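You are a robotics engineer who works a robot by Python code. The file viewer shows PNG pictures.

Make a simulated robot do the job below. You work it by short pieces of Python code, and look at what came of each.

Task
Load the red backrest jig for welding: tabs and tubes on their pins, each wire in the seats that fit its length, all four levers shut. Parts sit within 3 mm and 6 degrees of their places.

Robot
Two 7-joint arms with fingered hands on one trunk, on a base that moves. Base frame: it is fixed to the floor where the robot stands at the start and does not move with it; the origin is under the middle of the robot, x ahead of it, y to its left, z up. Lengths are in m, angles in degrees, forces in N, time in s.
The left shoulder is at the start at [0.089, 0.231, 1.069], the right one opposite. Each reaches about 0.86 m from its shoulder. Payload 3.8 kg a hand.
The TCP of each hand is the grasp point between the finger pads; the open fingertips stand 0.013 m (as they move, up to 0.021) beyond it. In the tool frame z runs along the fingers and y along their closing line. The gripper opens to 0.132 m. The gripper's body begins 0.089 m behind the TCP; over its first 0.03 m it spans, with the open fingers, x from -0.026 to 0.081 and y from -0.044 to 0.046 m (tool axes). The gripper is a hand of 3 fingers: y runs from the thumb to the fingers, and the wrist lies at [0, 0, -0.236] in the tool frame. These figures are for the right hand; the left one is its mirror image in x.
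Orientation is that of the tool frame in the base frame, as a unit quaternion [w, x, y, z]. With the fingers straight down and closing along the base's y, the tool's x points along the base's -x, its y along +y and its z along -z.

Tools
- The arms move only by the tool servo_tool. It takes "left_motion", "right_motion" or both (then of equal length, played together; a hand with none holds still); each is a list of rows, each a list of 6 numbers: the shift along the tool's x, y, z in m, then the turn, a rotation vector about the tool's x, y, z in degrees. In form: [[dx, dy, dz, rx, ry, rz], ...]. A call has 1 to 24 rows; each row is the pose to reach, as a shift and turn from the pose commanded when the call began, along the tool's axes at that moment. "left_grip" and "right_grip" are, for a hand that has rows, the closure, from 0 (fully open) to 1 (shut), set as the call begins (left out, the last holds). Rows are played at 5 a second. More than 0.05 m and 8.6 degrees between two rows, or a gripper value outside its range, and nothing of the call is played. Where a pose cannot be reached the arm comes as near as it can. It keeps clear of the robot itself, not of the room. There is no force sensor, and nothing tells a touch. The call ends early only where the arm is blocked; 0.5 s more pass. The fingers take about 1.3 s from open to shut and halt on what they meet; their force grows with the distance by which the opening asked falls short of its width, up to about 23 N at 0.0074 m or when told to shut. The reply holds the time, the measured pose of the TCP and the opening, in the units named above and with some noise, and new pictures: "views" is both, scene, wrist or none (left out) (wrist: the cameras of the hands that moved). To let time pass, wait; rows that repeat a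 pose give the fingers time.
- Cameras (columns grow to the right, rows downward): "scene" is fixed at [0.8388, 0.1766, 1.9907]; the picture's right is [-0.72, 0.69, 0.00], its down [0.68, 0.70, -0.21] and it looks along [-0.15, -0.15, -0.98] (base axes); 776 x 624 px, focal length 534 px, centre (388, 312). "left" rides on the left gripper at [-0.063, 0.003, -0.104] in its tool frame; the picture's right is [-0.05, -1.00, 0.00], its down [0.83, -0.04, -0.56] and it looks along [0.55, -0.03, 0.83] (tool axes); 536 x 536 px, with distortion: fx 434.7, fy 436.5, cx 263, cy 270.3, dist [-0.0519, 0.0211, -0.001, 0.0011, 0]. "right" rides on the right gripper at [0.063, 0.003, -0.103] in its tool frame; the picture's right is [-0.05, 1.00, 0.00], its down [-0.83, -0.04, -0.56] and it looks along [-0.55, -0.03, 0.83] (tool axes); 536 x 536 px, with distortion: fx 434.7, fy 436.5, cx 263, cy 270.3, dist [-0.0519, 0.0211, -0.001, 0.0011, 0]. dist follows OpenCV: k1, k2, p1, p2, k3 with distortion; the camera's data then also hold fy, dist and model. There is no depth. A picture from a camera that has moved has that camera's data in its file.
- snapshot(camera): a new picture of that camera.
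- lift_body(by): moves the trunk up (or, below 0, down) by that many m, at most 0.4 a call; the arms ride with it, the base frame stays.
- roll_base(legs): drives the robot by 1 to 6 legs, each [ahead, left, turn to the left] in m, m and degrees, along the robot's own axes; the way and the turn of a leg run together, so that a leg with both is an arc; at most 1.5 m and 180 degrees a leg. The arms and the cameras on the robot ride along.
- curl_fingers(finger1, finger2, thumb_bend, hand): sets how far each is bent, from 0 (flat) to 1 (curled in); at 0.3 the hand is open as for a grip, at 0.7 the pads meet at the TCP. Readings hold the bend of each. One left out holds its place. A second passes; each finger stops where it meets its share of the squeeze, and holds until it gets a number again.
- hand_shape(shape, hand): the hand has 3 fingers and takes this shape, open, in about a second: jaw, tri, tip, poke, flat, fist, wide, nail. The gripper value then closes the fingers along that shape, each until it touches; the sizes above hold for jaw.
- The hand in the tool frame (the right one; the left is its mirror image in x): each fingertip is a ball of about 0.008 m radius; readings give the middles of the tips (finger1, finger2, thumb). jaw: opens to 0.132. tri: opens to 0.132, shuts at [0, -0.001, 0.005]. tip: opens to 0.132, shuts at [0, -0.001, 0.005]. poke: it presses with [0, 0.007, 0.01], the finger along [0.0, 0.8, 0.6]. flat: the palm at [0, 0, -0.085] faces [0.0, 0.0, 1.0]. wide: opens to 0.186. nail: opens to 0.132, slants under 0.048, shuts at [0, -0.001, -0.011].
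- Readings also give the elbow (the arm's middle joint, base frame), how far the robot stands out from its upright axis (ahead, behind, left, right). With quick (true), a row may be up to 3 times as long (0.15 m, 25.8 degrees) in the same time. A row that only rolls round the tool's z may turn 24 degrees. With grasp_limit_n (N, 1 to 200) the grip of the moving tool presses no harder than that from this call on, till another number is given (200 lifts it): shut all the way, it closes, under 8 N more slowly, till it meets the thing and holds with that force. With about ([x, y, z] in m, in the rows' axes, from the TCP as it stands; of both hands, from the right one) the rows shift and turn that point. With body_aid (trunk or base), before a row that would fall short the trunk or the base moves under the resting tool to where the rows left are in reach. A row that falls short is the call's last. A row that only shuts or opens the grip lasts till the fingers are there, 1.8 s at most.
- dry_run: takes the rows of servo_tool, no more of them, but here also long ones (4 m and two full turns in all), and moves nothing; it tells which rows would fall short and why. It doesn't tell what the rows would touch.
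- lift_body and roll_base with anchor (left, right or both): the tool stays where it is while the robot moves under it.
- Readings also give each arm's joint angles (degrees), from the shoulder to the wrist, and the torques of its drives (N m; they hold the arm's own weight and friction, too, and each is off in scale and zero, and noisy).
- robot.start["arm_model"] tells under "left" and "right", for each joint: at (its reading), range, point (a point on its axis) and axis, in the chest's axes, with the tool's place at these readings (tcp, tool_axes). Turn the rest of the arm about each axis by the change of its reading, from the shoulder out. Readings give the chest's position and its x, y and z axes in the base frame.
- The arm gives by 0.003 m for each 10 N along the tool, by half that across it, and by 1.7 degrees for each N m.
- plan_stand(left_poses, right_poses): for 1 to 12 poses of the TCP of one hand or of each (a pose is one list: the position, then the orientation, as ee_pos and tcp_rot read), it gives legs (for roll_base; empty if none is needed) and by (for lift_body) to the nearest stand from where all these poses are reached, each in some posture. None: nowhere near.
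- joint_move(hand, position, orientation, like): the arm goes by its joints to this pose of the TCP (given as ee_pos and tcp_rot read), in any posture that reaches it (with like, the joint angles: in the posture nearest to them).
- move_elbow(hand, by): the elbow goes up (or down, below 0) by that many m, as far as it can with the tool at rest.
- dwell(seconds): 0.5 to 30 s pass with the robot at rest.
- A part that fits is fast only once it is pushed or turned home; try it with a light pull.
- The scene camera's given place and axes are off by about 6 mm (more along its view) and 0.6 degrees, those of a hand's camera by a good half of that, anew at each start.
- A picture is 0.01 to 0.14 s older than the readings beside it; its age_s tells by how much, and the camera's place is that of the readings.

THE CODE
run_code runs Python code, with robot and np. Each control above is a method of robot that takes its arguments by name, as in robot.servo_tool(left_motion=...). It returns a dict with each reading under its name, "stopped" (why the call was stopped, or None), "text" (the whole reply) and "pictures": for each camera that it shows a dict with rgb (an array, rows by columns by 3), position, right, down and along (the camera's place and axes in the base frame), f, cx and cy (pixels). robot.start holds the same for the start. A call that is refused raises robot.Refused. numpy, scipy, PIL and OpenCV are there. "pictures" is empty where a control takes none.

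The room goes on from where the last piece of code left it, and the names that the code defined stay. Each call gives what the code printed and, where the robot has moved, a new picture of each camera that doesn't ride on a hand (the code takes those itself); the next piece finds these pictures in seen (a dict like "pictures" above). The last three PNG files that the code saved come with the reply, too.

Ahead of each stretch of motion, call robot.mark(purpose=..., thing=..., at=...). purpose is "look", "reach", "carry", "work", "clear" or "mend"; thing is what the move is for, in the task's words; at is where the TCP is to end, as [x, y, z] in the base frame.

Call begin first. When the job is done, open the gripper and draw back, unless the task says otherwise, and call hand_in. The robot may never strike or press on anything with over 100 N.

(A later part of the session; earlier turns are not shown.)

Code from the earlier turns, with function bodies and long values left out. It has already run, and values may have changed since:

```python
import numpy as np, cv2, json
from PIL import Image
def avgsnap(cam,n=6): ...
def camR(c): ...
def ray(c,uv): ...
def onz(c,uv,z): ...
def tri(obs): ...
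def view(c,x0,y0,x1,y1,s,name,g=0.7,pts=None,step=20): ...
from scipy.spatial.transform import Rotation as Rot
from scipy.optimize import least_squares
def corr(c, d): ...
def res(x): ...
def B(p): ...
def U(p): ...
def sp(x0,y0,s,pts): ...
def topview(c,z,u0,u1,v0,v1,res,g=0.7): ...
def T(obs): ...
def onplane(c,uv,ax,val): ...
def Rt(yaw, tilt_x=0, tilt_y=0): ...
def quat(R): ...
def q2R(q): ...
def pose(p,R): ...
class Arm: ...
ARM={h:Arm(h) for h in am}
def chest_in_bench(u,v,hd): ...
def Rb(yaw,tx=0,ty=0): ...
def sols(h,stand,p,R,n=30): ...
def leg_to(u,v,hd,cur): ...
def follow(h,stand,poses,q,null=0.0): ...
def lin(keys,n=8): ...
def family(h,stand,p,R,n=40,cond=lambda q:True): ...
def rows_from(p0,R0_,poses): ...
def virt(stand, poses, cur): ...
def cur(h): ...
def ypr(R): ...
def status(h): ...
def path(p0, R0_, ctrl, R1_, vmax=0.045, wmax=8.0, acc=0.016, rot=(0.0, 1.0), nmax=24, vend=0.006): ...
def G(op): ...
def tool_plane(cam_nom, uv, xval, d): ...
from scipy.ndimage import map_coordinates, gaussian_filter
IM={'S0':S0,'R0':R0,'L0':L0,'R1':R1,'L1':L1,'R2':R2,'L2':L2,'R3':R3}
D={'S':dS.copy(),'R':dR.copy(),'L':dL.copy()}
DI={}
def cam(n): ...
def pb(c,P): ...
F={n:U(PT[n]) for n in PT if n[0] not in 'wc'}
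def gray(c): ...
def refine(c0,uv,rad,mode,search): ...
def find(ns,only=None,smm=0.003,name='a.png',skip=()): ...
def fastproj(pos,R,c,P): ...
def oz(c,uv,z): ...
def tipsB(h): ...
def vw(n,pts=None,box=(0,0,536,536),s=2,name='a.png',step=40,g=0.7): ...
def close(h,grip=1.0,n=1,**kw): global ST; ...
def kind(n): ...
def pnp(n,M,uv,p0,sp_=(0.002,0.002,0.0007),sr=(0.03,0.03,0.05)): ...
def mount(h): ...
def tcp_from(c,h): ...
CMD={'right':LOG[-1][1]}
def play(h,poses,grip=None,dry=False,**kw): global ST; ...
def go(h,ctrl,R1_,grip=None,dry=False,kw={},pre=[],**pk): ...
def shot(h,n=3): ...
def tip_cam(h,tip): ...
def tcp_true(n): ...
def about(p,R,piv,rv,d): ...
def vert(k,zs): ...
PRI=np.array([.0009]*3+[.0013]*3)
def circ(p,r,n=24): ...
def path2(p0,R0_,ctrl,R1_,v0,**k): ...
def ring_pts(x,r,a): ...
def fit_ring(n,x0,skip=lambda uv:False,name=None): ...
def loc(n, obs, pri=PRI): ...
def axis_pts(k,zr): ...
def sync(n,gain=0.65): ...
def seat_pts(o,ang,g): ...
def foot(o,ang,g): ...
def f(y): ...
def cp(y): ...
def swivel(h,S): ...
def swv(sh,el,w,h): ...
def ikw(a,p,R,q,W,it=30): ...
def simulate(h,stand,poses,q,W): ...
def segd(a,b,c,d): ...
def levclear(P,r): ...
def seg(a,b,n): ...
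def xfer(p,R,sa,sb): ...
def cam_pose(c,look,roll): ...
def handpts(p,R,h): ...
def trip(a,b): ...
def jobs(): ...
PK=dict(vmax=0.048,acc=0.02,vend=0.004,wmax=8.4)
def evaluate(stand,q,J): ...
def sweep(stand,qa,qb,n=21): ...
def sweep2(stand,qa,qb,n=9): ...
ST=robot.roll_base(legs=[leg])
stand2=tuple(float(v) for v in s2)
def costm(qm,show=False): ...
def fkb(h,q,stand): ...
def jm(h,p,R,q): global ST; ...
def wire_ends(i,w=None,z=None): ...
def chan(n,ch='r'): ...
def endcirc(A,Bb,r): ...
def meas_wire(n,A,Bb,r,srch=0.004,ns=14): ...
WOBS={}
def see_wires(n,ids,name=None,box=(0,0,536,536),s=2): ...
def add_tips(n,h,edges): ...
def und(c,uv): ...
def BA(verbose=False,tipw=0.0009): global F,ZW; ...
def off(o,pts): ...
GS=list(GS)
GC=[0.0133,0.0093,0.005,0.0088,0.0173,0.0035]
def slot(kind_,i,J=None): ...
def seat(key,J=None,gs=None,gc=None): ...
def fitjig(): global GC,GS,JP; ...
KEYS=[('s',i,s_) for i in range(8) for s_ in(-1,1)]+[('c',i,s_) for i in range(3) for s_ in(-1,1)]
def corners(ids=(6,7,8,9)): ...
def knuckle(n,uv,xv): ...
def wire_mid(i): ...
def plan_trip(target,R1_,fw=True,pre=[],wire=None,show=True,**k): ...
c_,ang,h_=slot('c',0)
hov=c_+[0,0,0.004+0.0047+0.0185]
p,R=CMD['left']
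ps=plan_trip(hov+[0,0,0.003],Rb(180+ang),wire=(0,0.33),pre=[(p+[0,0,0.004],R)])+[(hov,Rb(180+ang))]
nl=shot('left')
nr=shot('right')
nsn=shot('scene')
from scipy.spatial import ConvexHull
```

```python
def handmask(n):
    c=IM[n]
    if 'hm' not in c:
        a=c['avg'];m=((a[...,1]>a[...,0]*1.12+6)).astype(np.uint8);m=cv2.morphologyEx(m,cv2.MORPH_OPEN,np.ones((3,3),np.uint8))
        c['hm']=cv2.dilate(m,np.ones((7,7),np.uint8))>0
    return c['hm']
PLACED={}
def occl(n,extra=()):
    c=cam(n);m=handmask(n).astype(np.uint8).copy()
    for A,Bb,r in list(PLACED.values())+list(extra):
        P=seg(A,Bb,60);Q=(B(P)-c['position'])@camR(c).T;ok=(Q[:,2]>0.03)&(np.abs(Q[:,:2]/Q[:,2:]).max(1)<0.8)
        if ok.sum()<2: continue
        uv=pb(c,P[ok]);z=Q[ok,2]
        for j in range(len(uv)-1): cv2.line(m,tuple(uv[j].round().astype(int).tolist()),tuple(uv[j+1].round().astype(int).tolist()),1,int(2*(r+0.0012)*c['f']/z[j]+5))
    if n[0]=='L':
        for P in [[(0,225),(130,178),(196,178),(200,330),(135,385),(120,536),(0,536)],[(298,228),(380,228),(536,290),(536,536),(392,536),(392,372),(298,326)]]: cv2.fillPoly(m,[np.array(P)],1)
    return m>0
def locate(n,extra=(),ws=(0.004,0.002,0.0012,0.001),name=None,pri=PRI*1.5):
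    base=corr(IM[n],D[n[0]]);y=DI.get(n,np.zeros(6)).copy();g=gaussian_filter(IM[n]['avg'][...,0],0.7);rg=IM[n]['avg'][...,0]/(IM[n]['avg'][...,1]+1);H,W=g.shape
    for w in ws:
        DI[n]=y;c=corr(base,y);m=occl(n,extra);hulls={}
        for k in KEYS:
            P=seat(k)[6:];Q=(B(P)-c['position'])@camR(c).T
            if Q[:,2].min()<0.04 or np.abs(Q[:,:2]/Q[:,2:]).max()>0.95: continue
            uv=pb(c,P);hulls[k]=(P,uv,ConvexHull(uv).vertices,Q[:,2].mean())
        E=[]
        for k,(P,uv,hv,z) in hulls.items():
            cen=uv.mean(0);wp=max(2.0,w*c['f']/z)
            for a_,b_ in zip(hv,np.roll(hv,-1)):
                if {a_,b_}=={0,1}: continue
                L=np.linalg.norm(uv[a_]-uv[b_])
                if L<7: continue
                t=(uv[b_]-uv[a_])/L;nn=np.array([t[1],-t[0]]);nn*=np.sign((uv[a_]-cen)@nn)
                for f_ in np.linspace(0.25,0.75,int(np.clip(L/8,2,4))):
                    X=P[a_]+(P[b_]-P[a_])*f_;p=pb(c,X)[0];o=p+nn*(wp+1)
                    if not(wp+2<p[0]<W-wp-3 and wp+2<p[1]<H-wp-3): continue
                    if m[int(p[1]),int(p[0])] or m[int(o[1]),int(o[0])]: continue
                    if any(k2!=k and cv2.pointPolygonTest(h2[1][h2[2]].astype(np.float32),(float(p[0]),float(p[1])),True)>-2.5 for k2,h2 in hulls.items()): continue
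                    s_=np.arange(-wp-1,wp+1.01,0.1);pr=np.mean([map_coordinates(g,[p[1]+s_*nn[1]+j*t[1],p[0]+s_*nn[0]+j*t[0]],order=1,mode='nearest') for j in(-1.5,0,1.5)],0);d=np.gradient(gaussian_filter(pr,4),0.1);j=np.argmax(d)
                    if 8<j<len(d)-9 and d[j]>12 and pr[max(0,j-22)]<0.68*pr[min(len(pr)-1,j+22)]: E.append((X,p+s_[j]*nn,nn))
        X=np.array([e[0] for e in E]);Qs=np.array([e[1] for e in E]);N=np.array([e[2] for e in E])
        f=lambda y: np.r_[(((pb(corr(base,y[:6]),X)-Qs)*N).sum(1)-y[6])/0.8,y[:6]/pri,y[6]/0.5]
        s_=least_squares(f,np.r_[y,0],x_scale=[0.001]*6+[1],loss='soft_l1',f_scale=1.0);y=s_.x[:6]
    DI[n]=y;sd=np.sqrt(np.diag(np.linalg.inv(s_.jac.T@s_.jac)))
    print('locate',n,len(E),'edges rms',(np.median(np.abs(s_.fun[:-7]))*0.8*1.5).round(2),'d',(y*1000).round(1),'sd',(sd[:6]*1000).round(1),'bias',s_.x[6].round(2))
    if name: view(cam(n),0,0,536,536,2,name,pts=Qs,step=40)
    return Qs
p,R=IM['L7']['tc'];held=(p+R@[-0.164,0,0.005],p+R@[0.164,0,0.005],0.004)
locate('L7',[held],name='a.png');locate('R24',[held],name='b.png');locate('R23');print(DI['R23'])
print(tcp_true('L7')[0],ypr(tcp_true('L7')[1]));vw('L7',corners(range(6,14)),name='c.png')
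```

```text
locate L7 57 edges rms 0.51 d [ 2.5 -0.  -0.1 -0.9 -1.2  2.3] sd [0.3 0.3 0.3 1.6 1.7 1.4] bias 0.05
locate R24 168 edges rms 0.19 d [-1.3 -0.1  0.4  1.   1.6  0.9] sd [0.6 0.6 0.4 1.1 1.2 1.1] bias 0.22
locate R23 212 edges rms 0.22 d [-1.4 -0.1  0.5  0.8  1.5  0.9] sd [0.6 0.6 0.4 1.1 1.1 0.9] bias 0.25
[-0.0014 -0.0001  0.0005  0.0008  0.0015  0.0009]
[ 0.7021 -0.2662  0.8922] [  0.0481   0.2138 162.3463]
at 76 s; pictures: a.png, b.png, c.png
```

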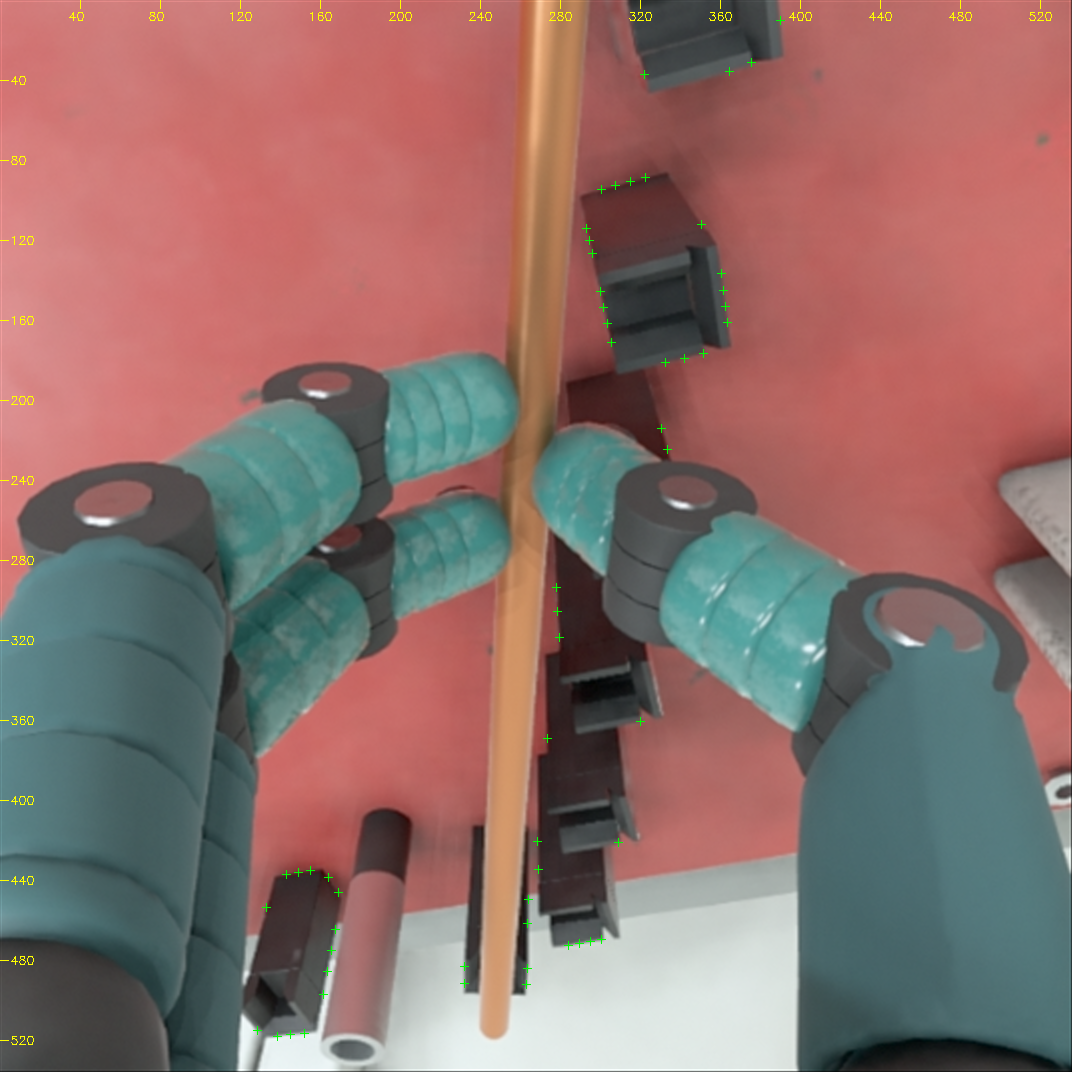

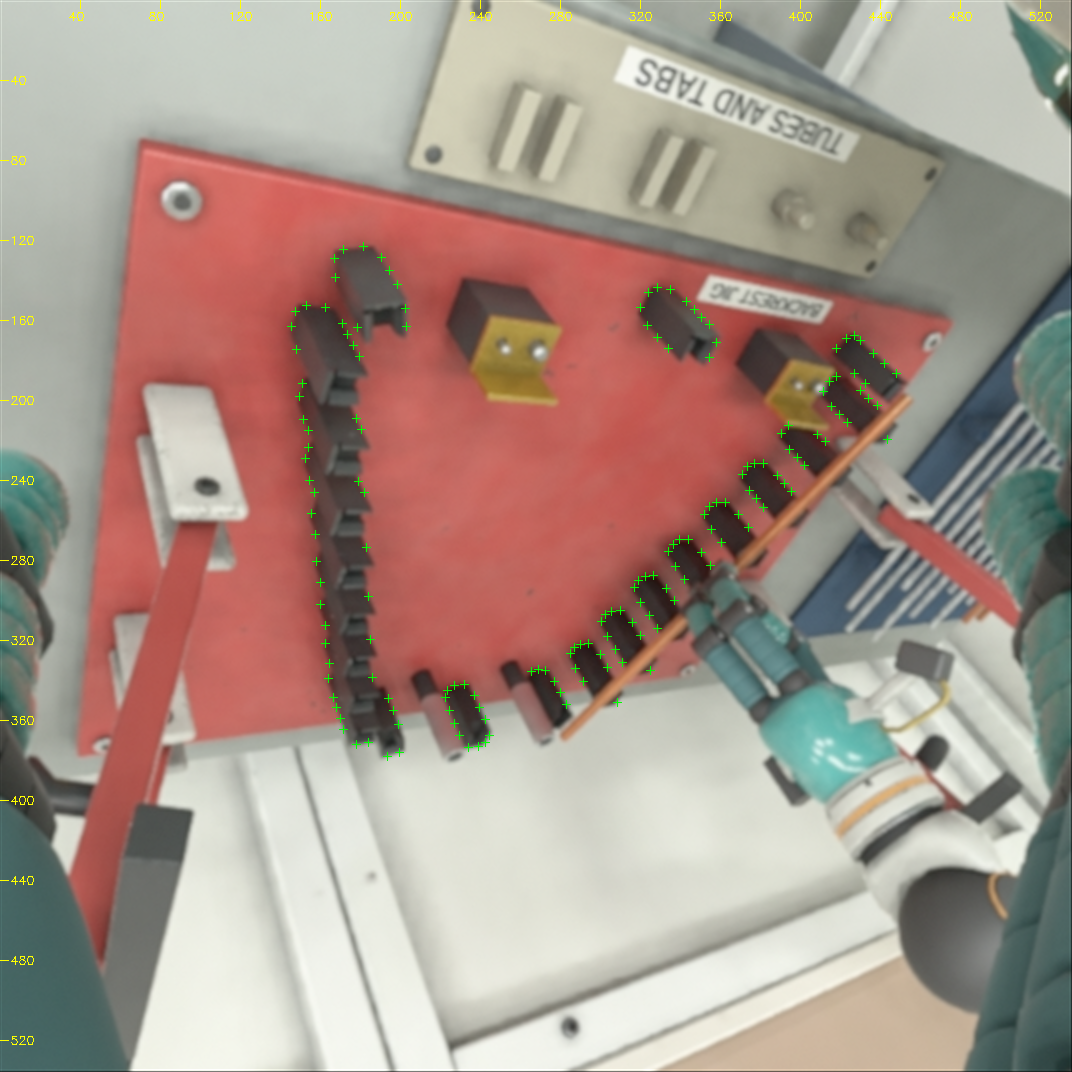

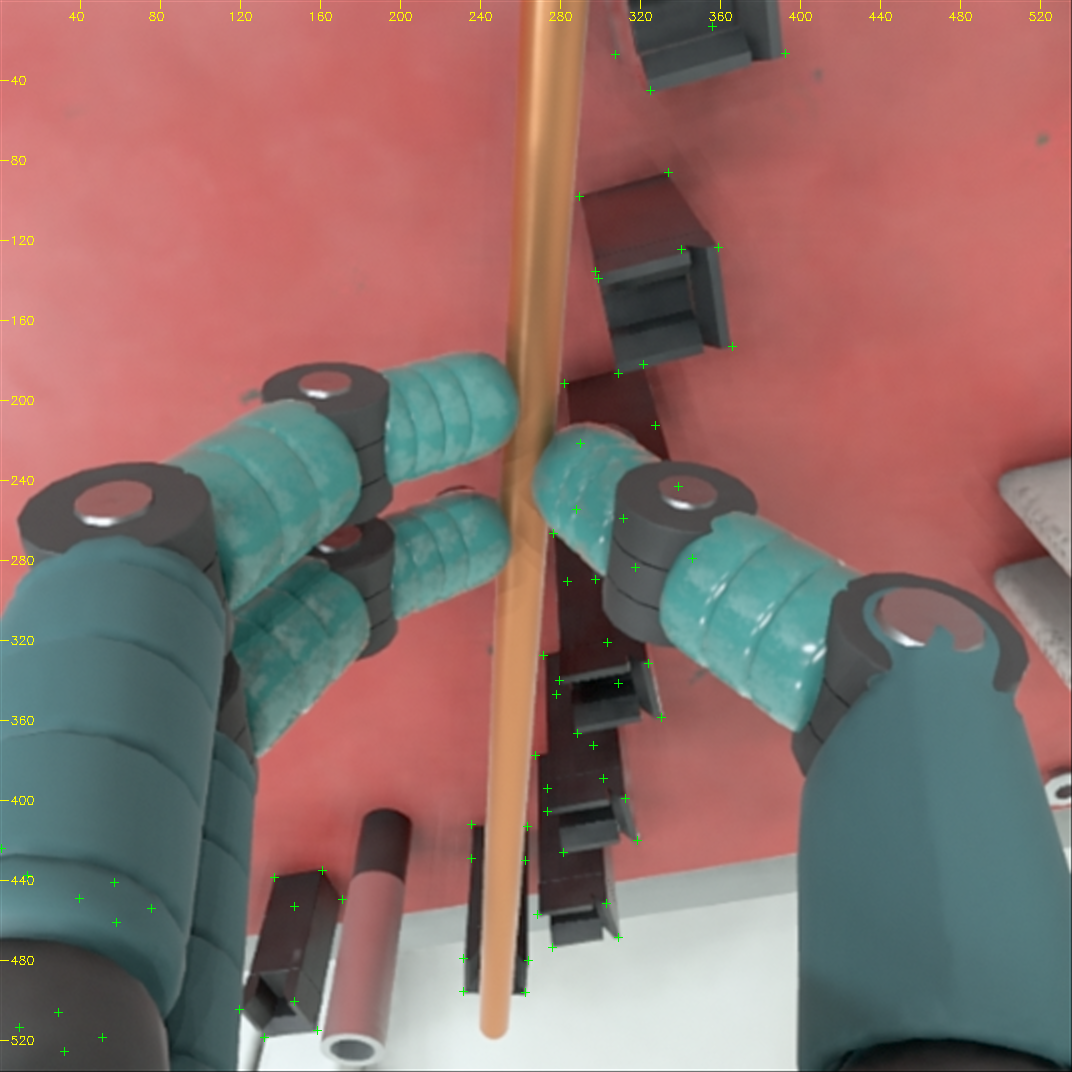

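```python
def smooth(n):
    c=IM[n]
    if 'sm' not in c: c['sm']=np.stack([gaussian_filter(c['avg'][...,k],0.6 if n[0]!='S' else 0.3) for k in range(3)],-1)
    return c['sm']
def prof(n,p,d,s_,t,spread):
    a=smooth(n);return np.stack([np.mean([map_coordinates(a[...,k],[p[1]+s_*d[1]+j*t[1],p[0]+s_*d[0]+j*t[0]],order=1,mode='nearest') for j in spread],0) for k in range(3)],-1)
def wline(x,L):
    d=np.array([np.cos(x[3])*np.cos(x[4]),np.sin(x[3])*np.cos(x[4]),np.sin(x[4])]);return x[:3]-d*L/2,x[:3]+d*L/2
def wirecol(col,cu):
    r,g,b=col
    return (r>1.15*g and g>1.12*b and r>90) if cu else (g>0.78*r and g<1.1*r and g>85)
def fit_wire(ns,x0,L,r,ws=(0.005,0.002,0.0012),sig=(0.002,0.002,0.002,0.03,0.03),names=None,quiet=False):
    x=np.array(x0,float);cu=r>0.0035;cs={n:cam(n) for n in ns}
    for w in ws:
        A,Bb=wline(x,L);CL=[];EN=[]
        for n in ns:
            c=cs[n];H,W=c['rgb'].shape[:2];m=handmask(n);ts=np.linspace(0.03,0.97,70 if n[0]=='L' else 36);P=A+(Bb-A)*ts[:,None];Q=(B(P)-c['position'])@camR(c).T
            ok=(Q[:,2]>0.03)&(np.abs(Q[:,:2]/Q[:,2:]).max(1)<0.7);P=P[ok];Q=Q[ok]
            if len(P)<2: continue
            uv=pb(c,P);tg=pb(c,P+(Bb-A)*0.001)-uv;tg/=np.linalg.norm(tg,axis=1,keepdims=True)
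            for X,p,t,q in zip(P,uv,tg,Q):
                nn=np.array([-t[1],t[0]]);d3=(Bb-A)/L;v=U(c['position'])-X;e=np.cross(d3,v);e/=np.linalg.norm(e);rp=abs((pb(c,X+e*r)[0]-pb(c,X-e*r)[0])@nn)/2;wp=max(1.2,w*c['f']/q[2]);ww=rp+wp+2
                if not(ww<p[0]<W-ww-1 and 4<p[1]<H-5): continue
                if any(m[int(np.clip((p+nn*k)[1],0,H-1)),int(np.clip((p+nn*k)[0],0,W-1))] for k in(-rp,0,rp)): continue
                s_=np.arange(-ww,ww,0.1);pr=prof(n,p,nn,s_,t,(-1,0,1));g=np.linalg.norm(np.gradient(gaussian_filter(pr,(3,0)),0.1,axis=0),axis=1)
                k=int(round(rp/0.1));js=np.where(np.abs(s_)<=wp)[0];js=js[(js-k>=0)&(js+k<len(s_))];j=js[np.argmax(np.sqrt(g[js-k]*g[js+k]))]
                if j in(js[0],js[-1]) or not wirecol(pr[j],cu): continue
                mm=int(min(12,k*0.6));a0=max(0,j-k-mm);b0=max(0,j+k-mm);ja=a0+np.argmax(g[a0:j-k+mm+1]);jb=b0+np.argmax(g[b0:j+k+mm+1])
                if min(g[ja],g[jb])<5: continue
                CL.append((n,p+nn*(s_[ja]+s_[jb])/2,(s_[jb]-s_[ja])/2-rp))
            for e,(E,O) in enumerate(((A,Bb),(Bb,A))):
                q=(B(E)-c['position'])@camR(c).T
                if q[2]<0.03 or np.abs(q[:2]/q[2]).max()>0.7: continue
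                p=pb(c,E)[0];t=p-pb(c,E+(O-E)*0.02)[0];t/=np.linalg.norm(t);nn=np.array([-t[1],t[0]]);p=p+t*((pb(c,endcirc(E,O,r))-p)@t).max();wp=max(1.5,w*c['f']/q[2])
                if not(wp+2<p[0]<W-wp-3 and wp+2<p[1]<H-wp-3) or m[int(p[1]),int(p[0])] or w>0.003: continue
                wp=max(2.2,0.003*c['f']/q[2]);s_=np.arange(-wp-2,wp+1,0.1);pr=prof(n,p,t,s_,nn,(-0.5,0,0.5));g=np.linalg.norm(np.gradient(gaussian_filter(pr,(3,0)),0.1,axis=0),axis=1);g[:15]=0;j=np.argmax(g)
                if 16<j<len(g)-4 and g[j]>8 and wirecol(pr[max(0,j-15)],cu): EN.append((n,e,p+t*s_[j]))
        dn={n:und(cs[n],[k[1] for k in CL if k[0]==n]) for n in ns if any(k[0]==n for k in CL)}
        def f(y,det=False):
            A,Bb=wline(y,L+y[5]);r_={}
            for n,d in dn.items():
                c=cs[n];Rc_=camR(c);l=np.cross(Rc_@(B(A)-c['position']),Rc_@(B(Bb)-c['position']));l/=np.hypot(l[0],l[1]);r_[n]=d@l*c['f']
            re=[]
            for n,e,uv in EN:
                E,O=((A,Bb),(Bb,A))[e];q=pb(cs[n],np.r_[[E,E+(O-E)*0.02],endcirc(E,O,r)]);t=q[0]-q[1];t/=np.linalg.norm(t);re.append(((q[2:]-uv)@t).max())
            if det: return r_,re
            return np.r_[np.concatenate([v/(0.5 if n[0]!='S' else 0.4)*np.sqrt(min(1,(8 if n[0]=='L' else 4)/len(v))) for n,v in r_.items()]),np.array(re)/0.6,(y[:5]-x0)/np.array(sig),y[5]/0.001]
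        s_=least_squares(f,np.r_[x,0],x_scale=[.001]*3+[.005]*2+[.001],loss='soft_l1',f_scale=0.5);x=s_.x[:5]
    r_,re=f(s_.x,True);sd=np.sqrt(np.diag(np.linalg.inv(s_.jac.T@s_.jac)))
    if not quiet: print('wire',x[:3],'yaw',np.degrees(x[3]).round(2),'pitch',np.degrees(x[4]).round(2),'dL',(s_.x[5]*1000).round(1),'sd',(sd[:3]*1000).round(1),np.degrees(sd[3:5]).round(2),{n:(len(v),float(np.median(v).round(2)),float(v.std().round(2))) for n,v in r_.items()},[(n,e,round(float(v),1)) for (n,e,_),v in zip(EN,re)],'dw',np.median([k[2] for k in CL if k[0][0]=='L'] or [0]).round(2))
    if names:
        tl=[]
        for n in ns:
            pts=np.array([k[1] for k in CL if k[0]==n]+[k[2] for k in EN if k[0]==n]).reshape(-1,2)
            if n[0]=='L': box,s=(130,0,400,536),1.6
            elif n[0]=='R': box,s=(140,110,480,396),3
            else: box,s=(190,160,405,375),4
            o=view(cs[n],*box,s,None,pts=pts if len(pts) else None,step=0);tl.append(cv2.resize(o,(int(o.shape[1]*700/o.shape[0]),700)))
        Image.fromarray(np.hstack(tl)).save(names)
    return x
def guess(n,off=0.0):
    p,R=tcp_true(n);d=R[:,0];return np.r_[p+R@[-off,0,0.0047],np.arctan2(d[1],d[0]),np.arcsin(d[2])]
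xw=fit_wire([nl,nr,nsn],guess(nl),0.3285,0.004,names='a.png')
p,R=tcp_true(nl);A,Bb=wline(xw,0.3285);print('in tool',R.T@(A-p),R.T@(Bb-p));print(slot('c',0))
for sub in ([nl,nr],[nl,nsn],[nr,nsn]): fit_wire(sub,guess(nl),0.3285,0.004)
```

```text
wire [ 0.7018 -0.2667  0.8866] yaw -17.66 pitch 0.19 dL 0.0 sd [0.5 0.2 0.4] [0.06 0.16] {'L7': (40, -0.01, 0.2), 'R24': (27, -0.06, 0.36), 'S6': (20, -0.04, 0.33)} [('L7', 1, 0.0), ('R24', 0, -0.0), ('R24', 1, 0.1), ('S6', 0, -0.0), ('S6', 1, -0.4)] dw 0.22
in tool [-0.1645  0.0006  0.0056] [0.164  0.0006 0.0057]
(array([ 0.7015, -0.2675,  0.8665]), np.float64(-17.378328814655585), np.float64(0.1660544308494194))
wire [ 0.7017 -0.2667  0.8866] yaw -17.67 pitch 0.21 dL -0.1 sd [0.5 0.2 0.4] [0.06 0.17] {'L7': (40, -0.03, 0.2), 'R24': (27, -0.04, 0.34)} [('L7', 1, 0.1), ('R24', 0, 0.0), ('R24', 1, -0.0)] dw 0.19
wire [ 0.7022 -0.2669  0.8873] yaw -17.66 pitch -0.16 dL 0.1 sd [0.8 0.3 1.2] [0.06 0.47] {'L7': (41, 0.0, 0.2), 'S6': (20, -0.13, 0.26)} [('L7', 1, -0.0), ('S6', 0, -0.1), ('S6', 1, -0.1)] dw 0.11
wire [ 0.7019 -0.2667  0.8866] yaw -17.46 pitch 0.19 dL 0.2 sd [0.5 0.5 0.4] [0.23 0.24] {'R24': (27, 0.01, 0.35), 'S6': (20, -0.04, 0.28)} [('R24', 0, -0.0), ('R24', 1, 0.1), ('S6', 0, -0.1), ('S6', 1, -0.3)] dw 0.0
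at 76 s; pictures: a.png
```

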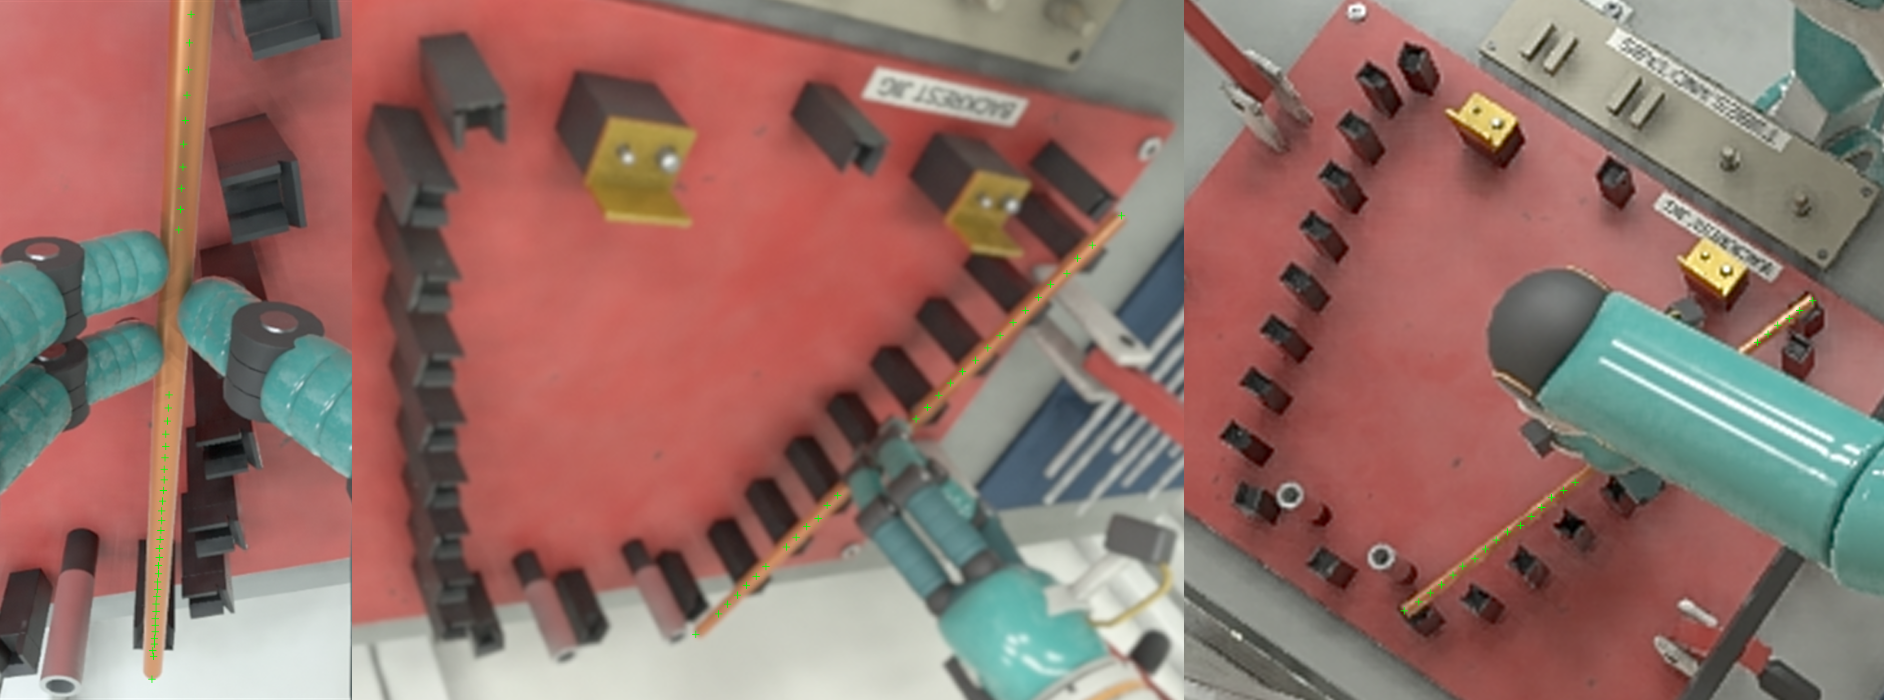

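```python
def digits(p,R,w,wire_y=0.0):
    # spheres along thumb and fingers at opening w (w=None: holding)
    yf,yt=(0.009,-0.0098) if w is None else (0.008+w/2,-0.009-w/2);S=[]
    for x_ in(-0.012,0.012):
        a_,b_,c_=np.array([x_,yf,0.0045]),np.array([x_,yf+0.015,-0.012]),np.array([x_,yf+0.036,-0.034]);S+=[np.r_[q,0.0082] for q in seg(a_,b_,6)]+[np.r_[b_+[k,0,0],0.0092] for k in(-0.002,0.002)]+[np.r_[q,0.0095] for q in seg(b_,c_,4)]
    a_,b_,c_=np.array([0,yt,0.0038]),np.array([0,yt-0.010,-0.015]),np.array([0,yt-0.030,-0.038]);S+=[np.r_[q,0.0082] for q in seg(a_,b_,6)]+[np.r_[b_+[k,0,0],0.0095] for k in(-0.002,0.002)]+[np.r_[q,0.010] for q in seg(b_,c_,4)]
    S=np.array(S);return p+S[:,:3]@R.T,S[:,3]
def jigclear(P,r):
    best=(1,None)
    for k in KEYS:
        s_=seat(k);o=(s_[2]+s_[3])/2;a_=(s_[2]-s_[0]);a_/=np.linalg.norm(a_);b_=np.array([-a_[1],a_[0],0]);g=GS if k[0]=='s' else GC;q=np.c_[(P-o)@a_,(P-o)@b_,P[:,2]-o[2]]
        d=np.linalg.norm(np.maximum(0,np.c_[np.maximum(-g[0]-q[:,0],q[:,0]-g[5]),np.abs(q[:,1])-g[4]/2,q[:,2]-g[3]]),axis=1)-r
        if d.min()<best[0]: best=(d.min(),k)
    for k in ('pinL','pinR'):
        d=np.hypot(np.maximum(0,np.linalg.norm(P[:,:2]-F[k][:2],axis=1)-0.008),np.maximum(0,P[:,2]-0.8995))-r
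        if d.min()<best[0]: best=(d.min(),k)
    for k in ('blkL_big','blkR_big'):
        q=P-F[k];d=np.linalg.norm(np.maximum(0,np.c_[np.abs(q[:,0]-0.003)-0.0142,np.abs(q[:,1]+0.009)-0.018,P[:,2]-0.8885]),axis=1)-r
        if d.min()<best[0]: best=(d.min(),k)
    for k,(A,Bb,rr) in PLACED.items():
        e=Bb-A;t=np.clip((P-A)@e/(e@e),0,1);d=np.linalg.norm(P-A-t[:,None]*e,axis=1)-rr-r
        if d.min()<best[0]: best=(d.min(),k)
    return round(float(best[0])*1000,1),best[1]
def place_pose(p,R,xw,key,lean=0,along=0,up=0,side=0):
    # tool pose that puts the measured wire into its slot
    c_,ang,h_=slot(*key);r=0.003 if key[0]=='s' else 0.004;A,Bb=wline(xw,1);d=Bb-A;t=np.array([np.cos(np.radians(ang)),np.sin(np.radians(ang)),0]);t2=t*np.sign(t@d)
    Q=Rot.from_rotvec(t*lean,degrees=True)*Rot.from_rotvec(np.cross(d,t2)/max(1e-9,np.linalg.norm(np.cross(d,t2)))*np.arccos(np.clip(d@t2,-1,1)));Q=Q.as_matrix()
    return c_+[0,0,r+up]+t*along+np.array([-t[1],t[0],0])*side+Q@(p-xw[:3]),Q@R
p,R=tcp_true(nl)
for lean in (0,15,25,35):
  for along in (0,-0.001):
    print(lean,along,[(up,[jigclear(*digits(*place_pose(p,R,xw,('c',0),lean,along,up),w))[0] for w in(None,0.0115)]) for up in(0,0.002,0.004)], place_pose(p,R,xw,('c',0),lean)[1][:,2].round(2))
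```

```text
0 0 [(0, [-2.4, -3.8]), (0.002, [-1.9, -3.4]), (0.004, [-1.8, -3.2])] [ 0. -0. -1.]
0 -0.001 [(0, [-1.5, -2.9]), (0.002, [-1.0, -2.5]), (0.004, [-0.8, -2.3])] [ 0. -0. -1.]
15 0 [(0, [-1.0, -2.2]), (0.002, [-0.8, -2.2]), (0.004, [-0.7, -1.9])] [ 0.08  0.25 -0.97]
15 -0.001 [(0, [-0.1, -1.3]), (0.002, [0.2, -1.3]), (0.004, [0.2, -1.0])] [ 0.08  0.25 -0.97]
25 0 [(0, [-0.3, -1.6]), (0.002, [-0.3, -1.6]), (0.004, [-0.2, -1.5])] [ 0.13  0.4  -0.91]
25 -0.001 [(0, [0.7, -0.6]), (0.002, [0.7, -0.6]), (0.004, [0.7, -0.6])] [ 0.13  0.4  -0.91]
35 0 [(0, [0.1, -1.1]), (0.002, [0.1, -1.1]), (0.004, [0.1, -0.7])] [ 0.17  0.55 -0.82]
35 -0.001 [(0, [1.1, -0.1]), (0.002, [1.1, -0.1]), (0.004, [1.1, 0.3])] [ 0.17  0.55 -0.82]
at 76 s; pictures: none, as the robot has not moved
```

```python
def approach(key,xw,n,steps,gain=0.6,**k):
    # steps: (share of the correction, height of the wire over its place)
    p,R=tcp_true(n);pc,Rc_=CMD['left'];pe,Re=place_pose(p,R,xw,key,up=0,**k);Q=Rot.from_matrix(Re@R.T);we=pe+Re@R.T@(xw[:3]-p)
    p0=pc+gain*(p-pc);R0_=(Rot.from_matrix(R@Rc_.T)**gain).as_matrix()@Rc_;print('lag',((p-pc)*1000).round(1),Rot.from_matrix(R@Rc_.T).as_rotvec(degrees=True).round(2),'move',((we-xw[:3])*1000).round(1),Q.as_rotvec(degrees=True).round(2));CMD['left']=(p0,R0_);out=[]
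    for f_,up in steps:
        Qf=(Q**f_).as_matrix();w=xw[:3]+(we-xw[:3])*f_;w[2]=we[2]+up;out.append((w+Qf@(p-xw[:3]),Qf@R))
    return out
ps=approach(('c',0),xw,nl,[(0.12,0.016),(0.38,0.0155),(0.66,0.0145),(0.9,0.013),(1,0.0115),(1,0.011)],lean=25,along=-0.001,gain=0.8)
o=simulate('left',stand2,ps,np.radians(ST['left_joint angles']),np.ones(7));print(o[-1][0].round(0),o[-1][1],min(levclear(np.r_[seg(x[4],x[1],5),seg(x[1],x[3],7)],0.056) for x in o),[jigclear(*digits(a_,b_,None))[0] for a_,b_ in ps])
def status(h):
    p,R=cur(h); print(h,'t',ST['clock'],'tcp',p,'rpy',ypr(R).round(2),'open',ST[h+'_opening'],'elbow',U(ST[h+'_elbow']).round(3),'q',ST[h+'_joint angles'],'stopped',ST['stopped'])
def look(L,r,off=0.0,x0=None,name='a.png'):
    nl=shot('left');IM[nl]['st']=None;nr='R%d'%(1+max(int(x[1:]) for x in IM if x[0]=='R'));IM[nr]=avgsnap('right',3);ns=shot('scene')
    p,R=IM[nl]['tc'];held=(p+R@[-off-L/2,0,0.005],p+R@[-off+L/2,0,0.005],r) if x0 is None else (*wline(x0,L),r)
    locate(nl,[held]);locate(nr,[held],ws=(0.003,0.0012))
    xw=fit_wire([nl,nr,ns],guess(nl,off) if x0 is None else x0,L,r,names=name)
    p,R=tcp_true(nl);A,Bb=wline(xw,L);print('in tool',(R.T@(A-p)*1000).round(1),(R.T@(Bb-p)*1000).round(1));return nl,nr,ns,xw
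def report(xw,L,key):
    c_,ang,h_=slot(*key);t=np.array([np.cos(np.radians(ang)),np.sin(np.radians(ang)),0]);M=np.array([t,[-t[1],t[0],0],[0,0,1]]);r=0.003 if key[0]=='s' else 0.004
    E=sorted([M@(e-c_-[0,0,r]) for e in wline(xw,L)],key=lambda e:e[0]);print(key,'along %.1f'%((E[0][0]+E[1][0])*500),'side',[round(float(e[1])*1000,1) for e in E],'up',[round(float(e[2])*1000,1) for e in E],'mm; end gap %.1f'%((h_-L/2)*1000))
play('left',ps)
nl,nr,nsn,xw=look(0.3285,0.004);report(xw,0.3285,('c',0));print(jigclear(*digits(*tcp_true(nl),None)))
vw(nl,None,name='b.png')
```

```text
lag [ 0.7  1.3 -1.5] [-0.11 -0.19 -0.28] move [ -1.3  -0.5 -16.1] [23.9  -7.35  0.32]
[ 105.   38. -101.  101.   91.  -88.   -9.] [ 0.6773 -0.095   1.2314] 0.053988537647495706 [1.6, 2.4, 2.9, 2.9, 2.4, 2.2]
left t 77.0 tcp [ 0.7005 -0.2696  0.8888] rpy [-25.09  -0.08 162.94] open 0.0047 elbow [ 0.674 -0.092  1.229] q [104.8, 37.6, -100.0, 100.4, 91.2, -89.0, -9.1] stopped None
  miss mm [ 0.3 -0.6  1.9] 6 rows
L8 tcp by camera [ 0.7005 -0.2699  0.8888] [-25.06  -0.12 162.99] - cmd [ 0.3 -0.8  1.9]
locate L8 61 edges rms 0.39 d [ 0.9  0.1 -0.3 -0.1 -1.3  3.8] sd [0.4 0.3 0.2 1.5 2.1 1.5] bias -0.03
locate R25 172 edges rms 0.22 d [-1.4 -0.1  0.5  0.8  1.9  1. ] sd [0.6 0.6 0.4 1.1 1.2 1. ] bias 0.24
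wire [ 0.7013 -0.2676  0.8838] yaw -17.11 pitch -0.44 dL 0.4 sd [0.6 0.3 0.5] [0.13 0.21] {'L8': (40, 0.05, 0.31), 'R25': (27, -0.31, 0.4), 'S7': (16, -0.39, 0.14)} [('L8', 1, -0.2), ('R25', 0, -0.0), ('R25', 1, 0.4), ('S7', 0, -0.2), ('S7', 1, -0.3)] dw 0.19
in tool [-164.     0.7    5.1] [164.5   0.8   6.6]
('c', 0) along -0.1 side [-0.9, 0.6] up [14.6, 12.0] mm; end gap 1.8
(3.4, ('s', 4, 1))
at 77 s; pictures: scene, a.png, b.png
```

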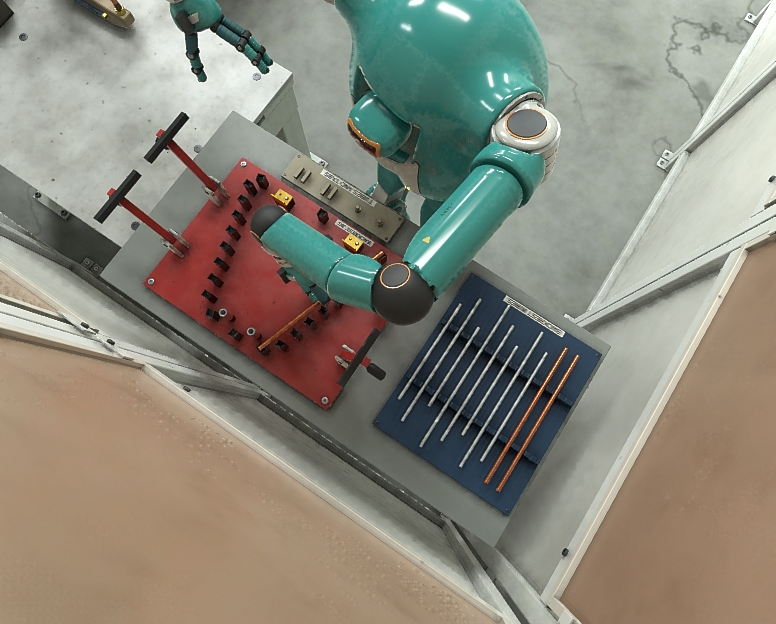

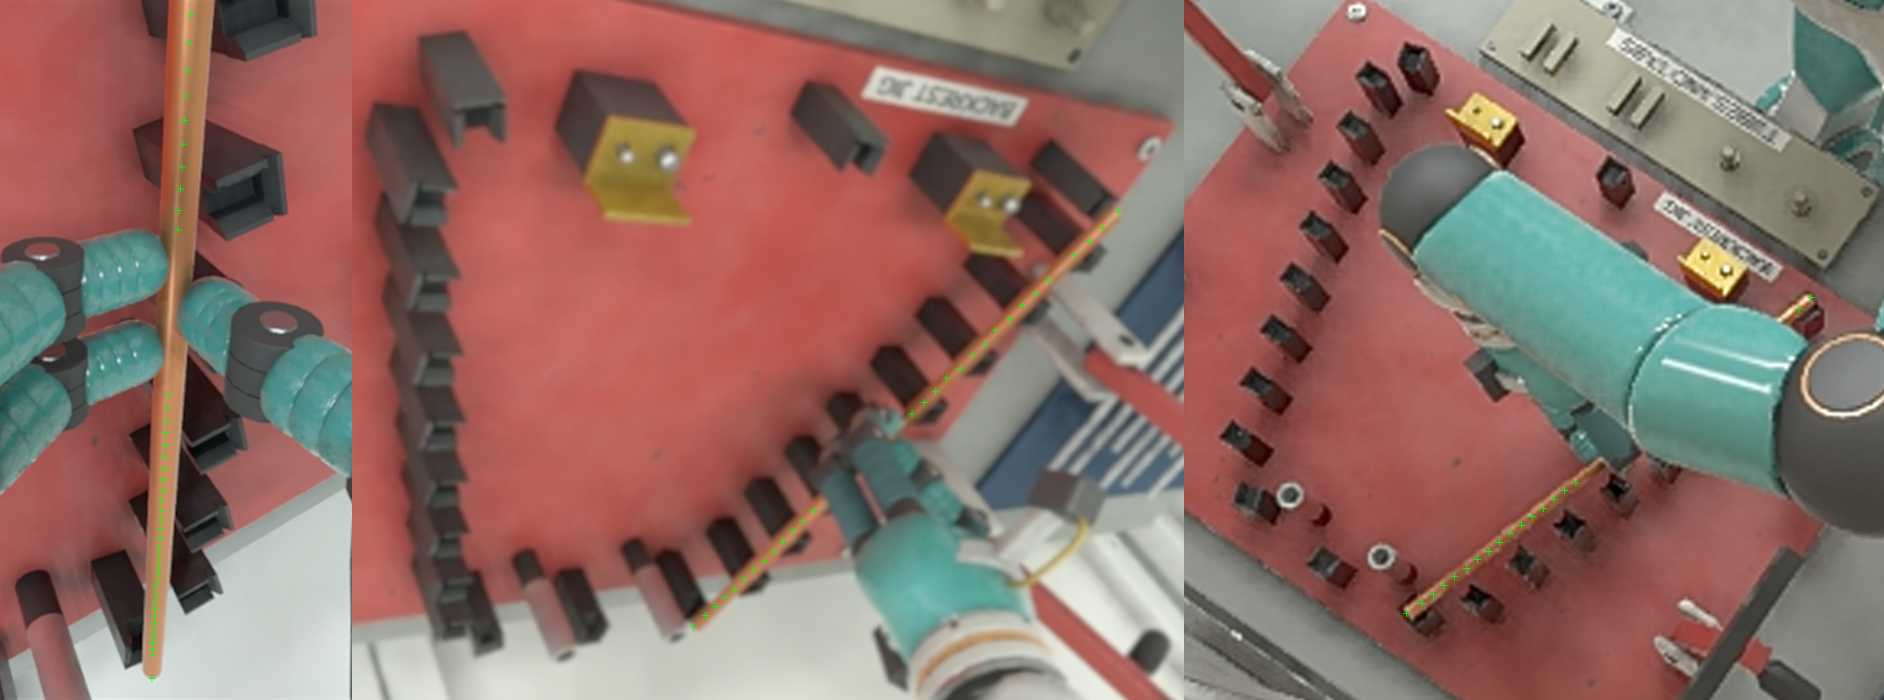

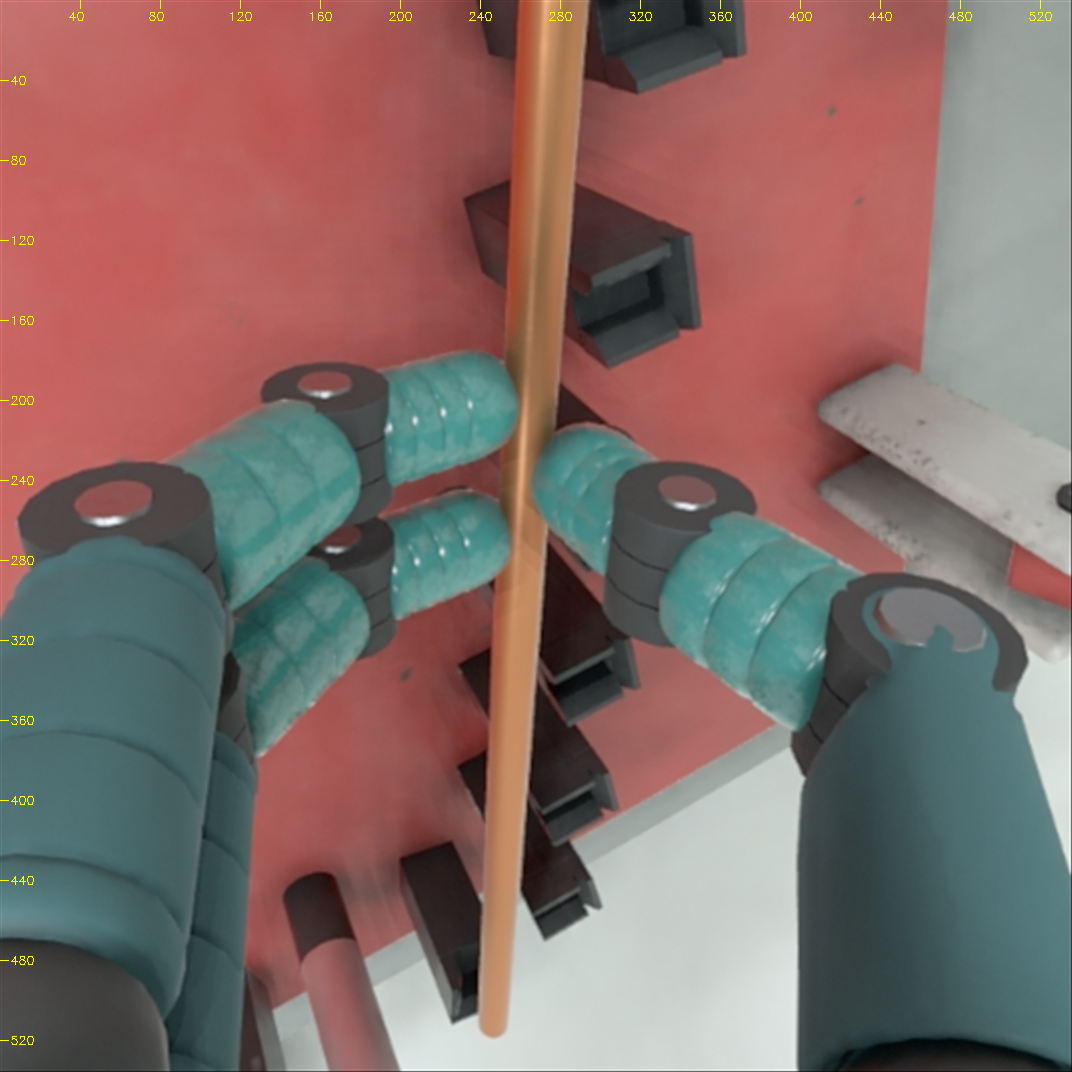

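```python
ps=approach(('c',0),xw,nl,[(0.7,0.0115),(1,0.008),(1,0.0045),(1,0.002),(1,0.0008)],lean=0,along=-0.0009,gain=0.6)
play('left',ps)
nl,nr,nsn,xw=look(0.3285,0.004);report(xw,0.3285,('c',0));print(jigclear(*digits(*tcp_true(nl),None)),ST['left_fingertips'])
vw(nl,None,name='b.png')
```

```text
lag [ 0.4 -0.3  2.5] [0.22 0.17 0.17] move [ -0.7   0.4 -13.3] [-0.13 -0.42 -0.26]
left t 78.3 tcp [ 0.6996 -0.2707  0.8767] rpy [-24.84  -0.03 162.58] open 0.0044 elbow [ 0.677 -0.098  1.226] q [104.7, 37.0, -101.6, 100.4, 90.4, -87.1, -8.6] stopped None
  miss mm [-0.3 -1.9 -0.2] 5 rows
L9 tcp by camera [ 0.6982 -0.2709  0.8764] [-24.85   0.06 162.6 ] - cmd [-1.6 -2.  -0.5]
locate L9 57 edges rms 0.29 d [ 2.   1.4  0.6  0.2 -0.9  2.4] sd [0.3 0.3 0.2 1.5 1.9 1.6] bias -0.08
locate R26 161 edges rms 0.22 d [-1.6 -0.1  0.6  0.7  2.1  1.2] sd [0.7 0.6 0.5 1.1 1.2 1. ] bias 0.24
wire [ 0.7004 -0.2678  0.8716] yaw -17.35 pitch -0.05 dL 0.3 sd [0.7 0.3 0.5] [0.16 0.29] {'L9': (40, 0.03, 0.24), 'R26': (23, -0.19, 0.42), 'S8': (16, -0.28, 0.34)} [('R26', 0, -0.1), ('S8', 0, -0.1), ('S8', 1, -0.2)] dw 0.11
in tool [-164.5    1.1    5.9] [164.    0.3   6.5]
('c', 0) along -0.9 side [-0.7, -0.5] up [1.2, 1.0] mm; end gap 1.8
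(0.7, ('s', 4, 1)) [[-0.0121, 0.0088, 0.0034], [0.0114, 0.009, 0.0034], [-0.0003, -0.0098, 0.0033]]
at 78 s; pictures: scene, a.png, b.png
```

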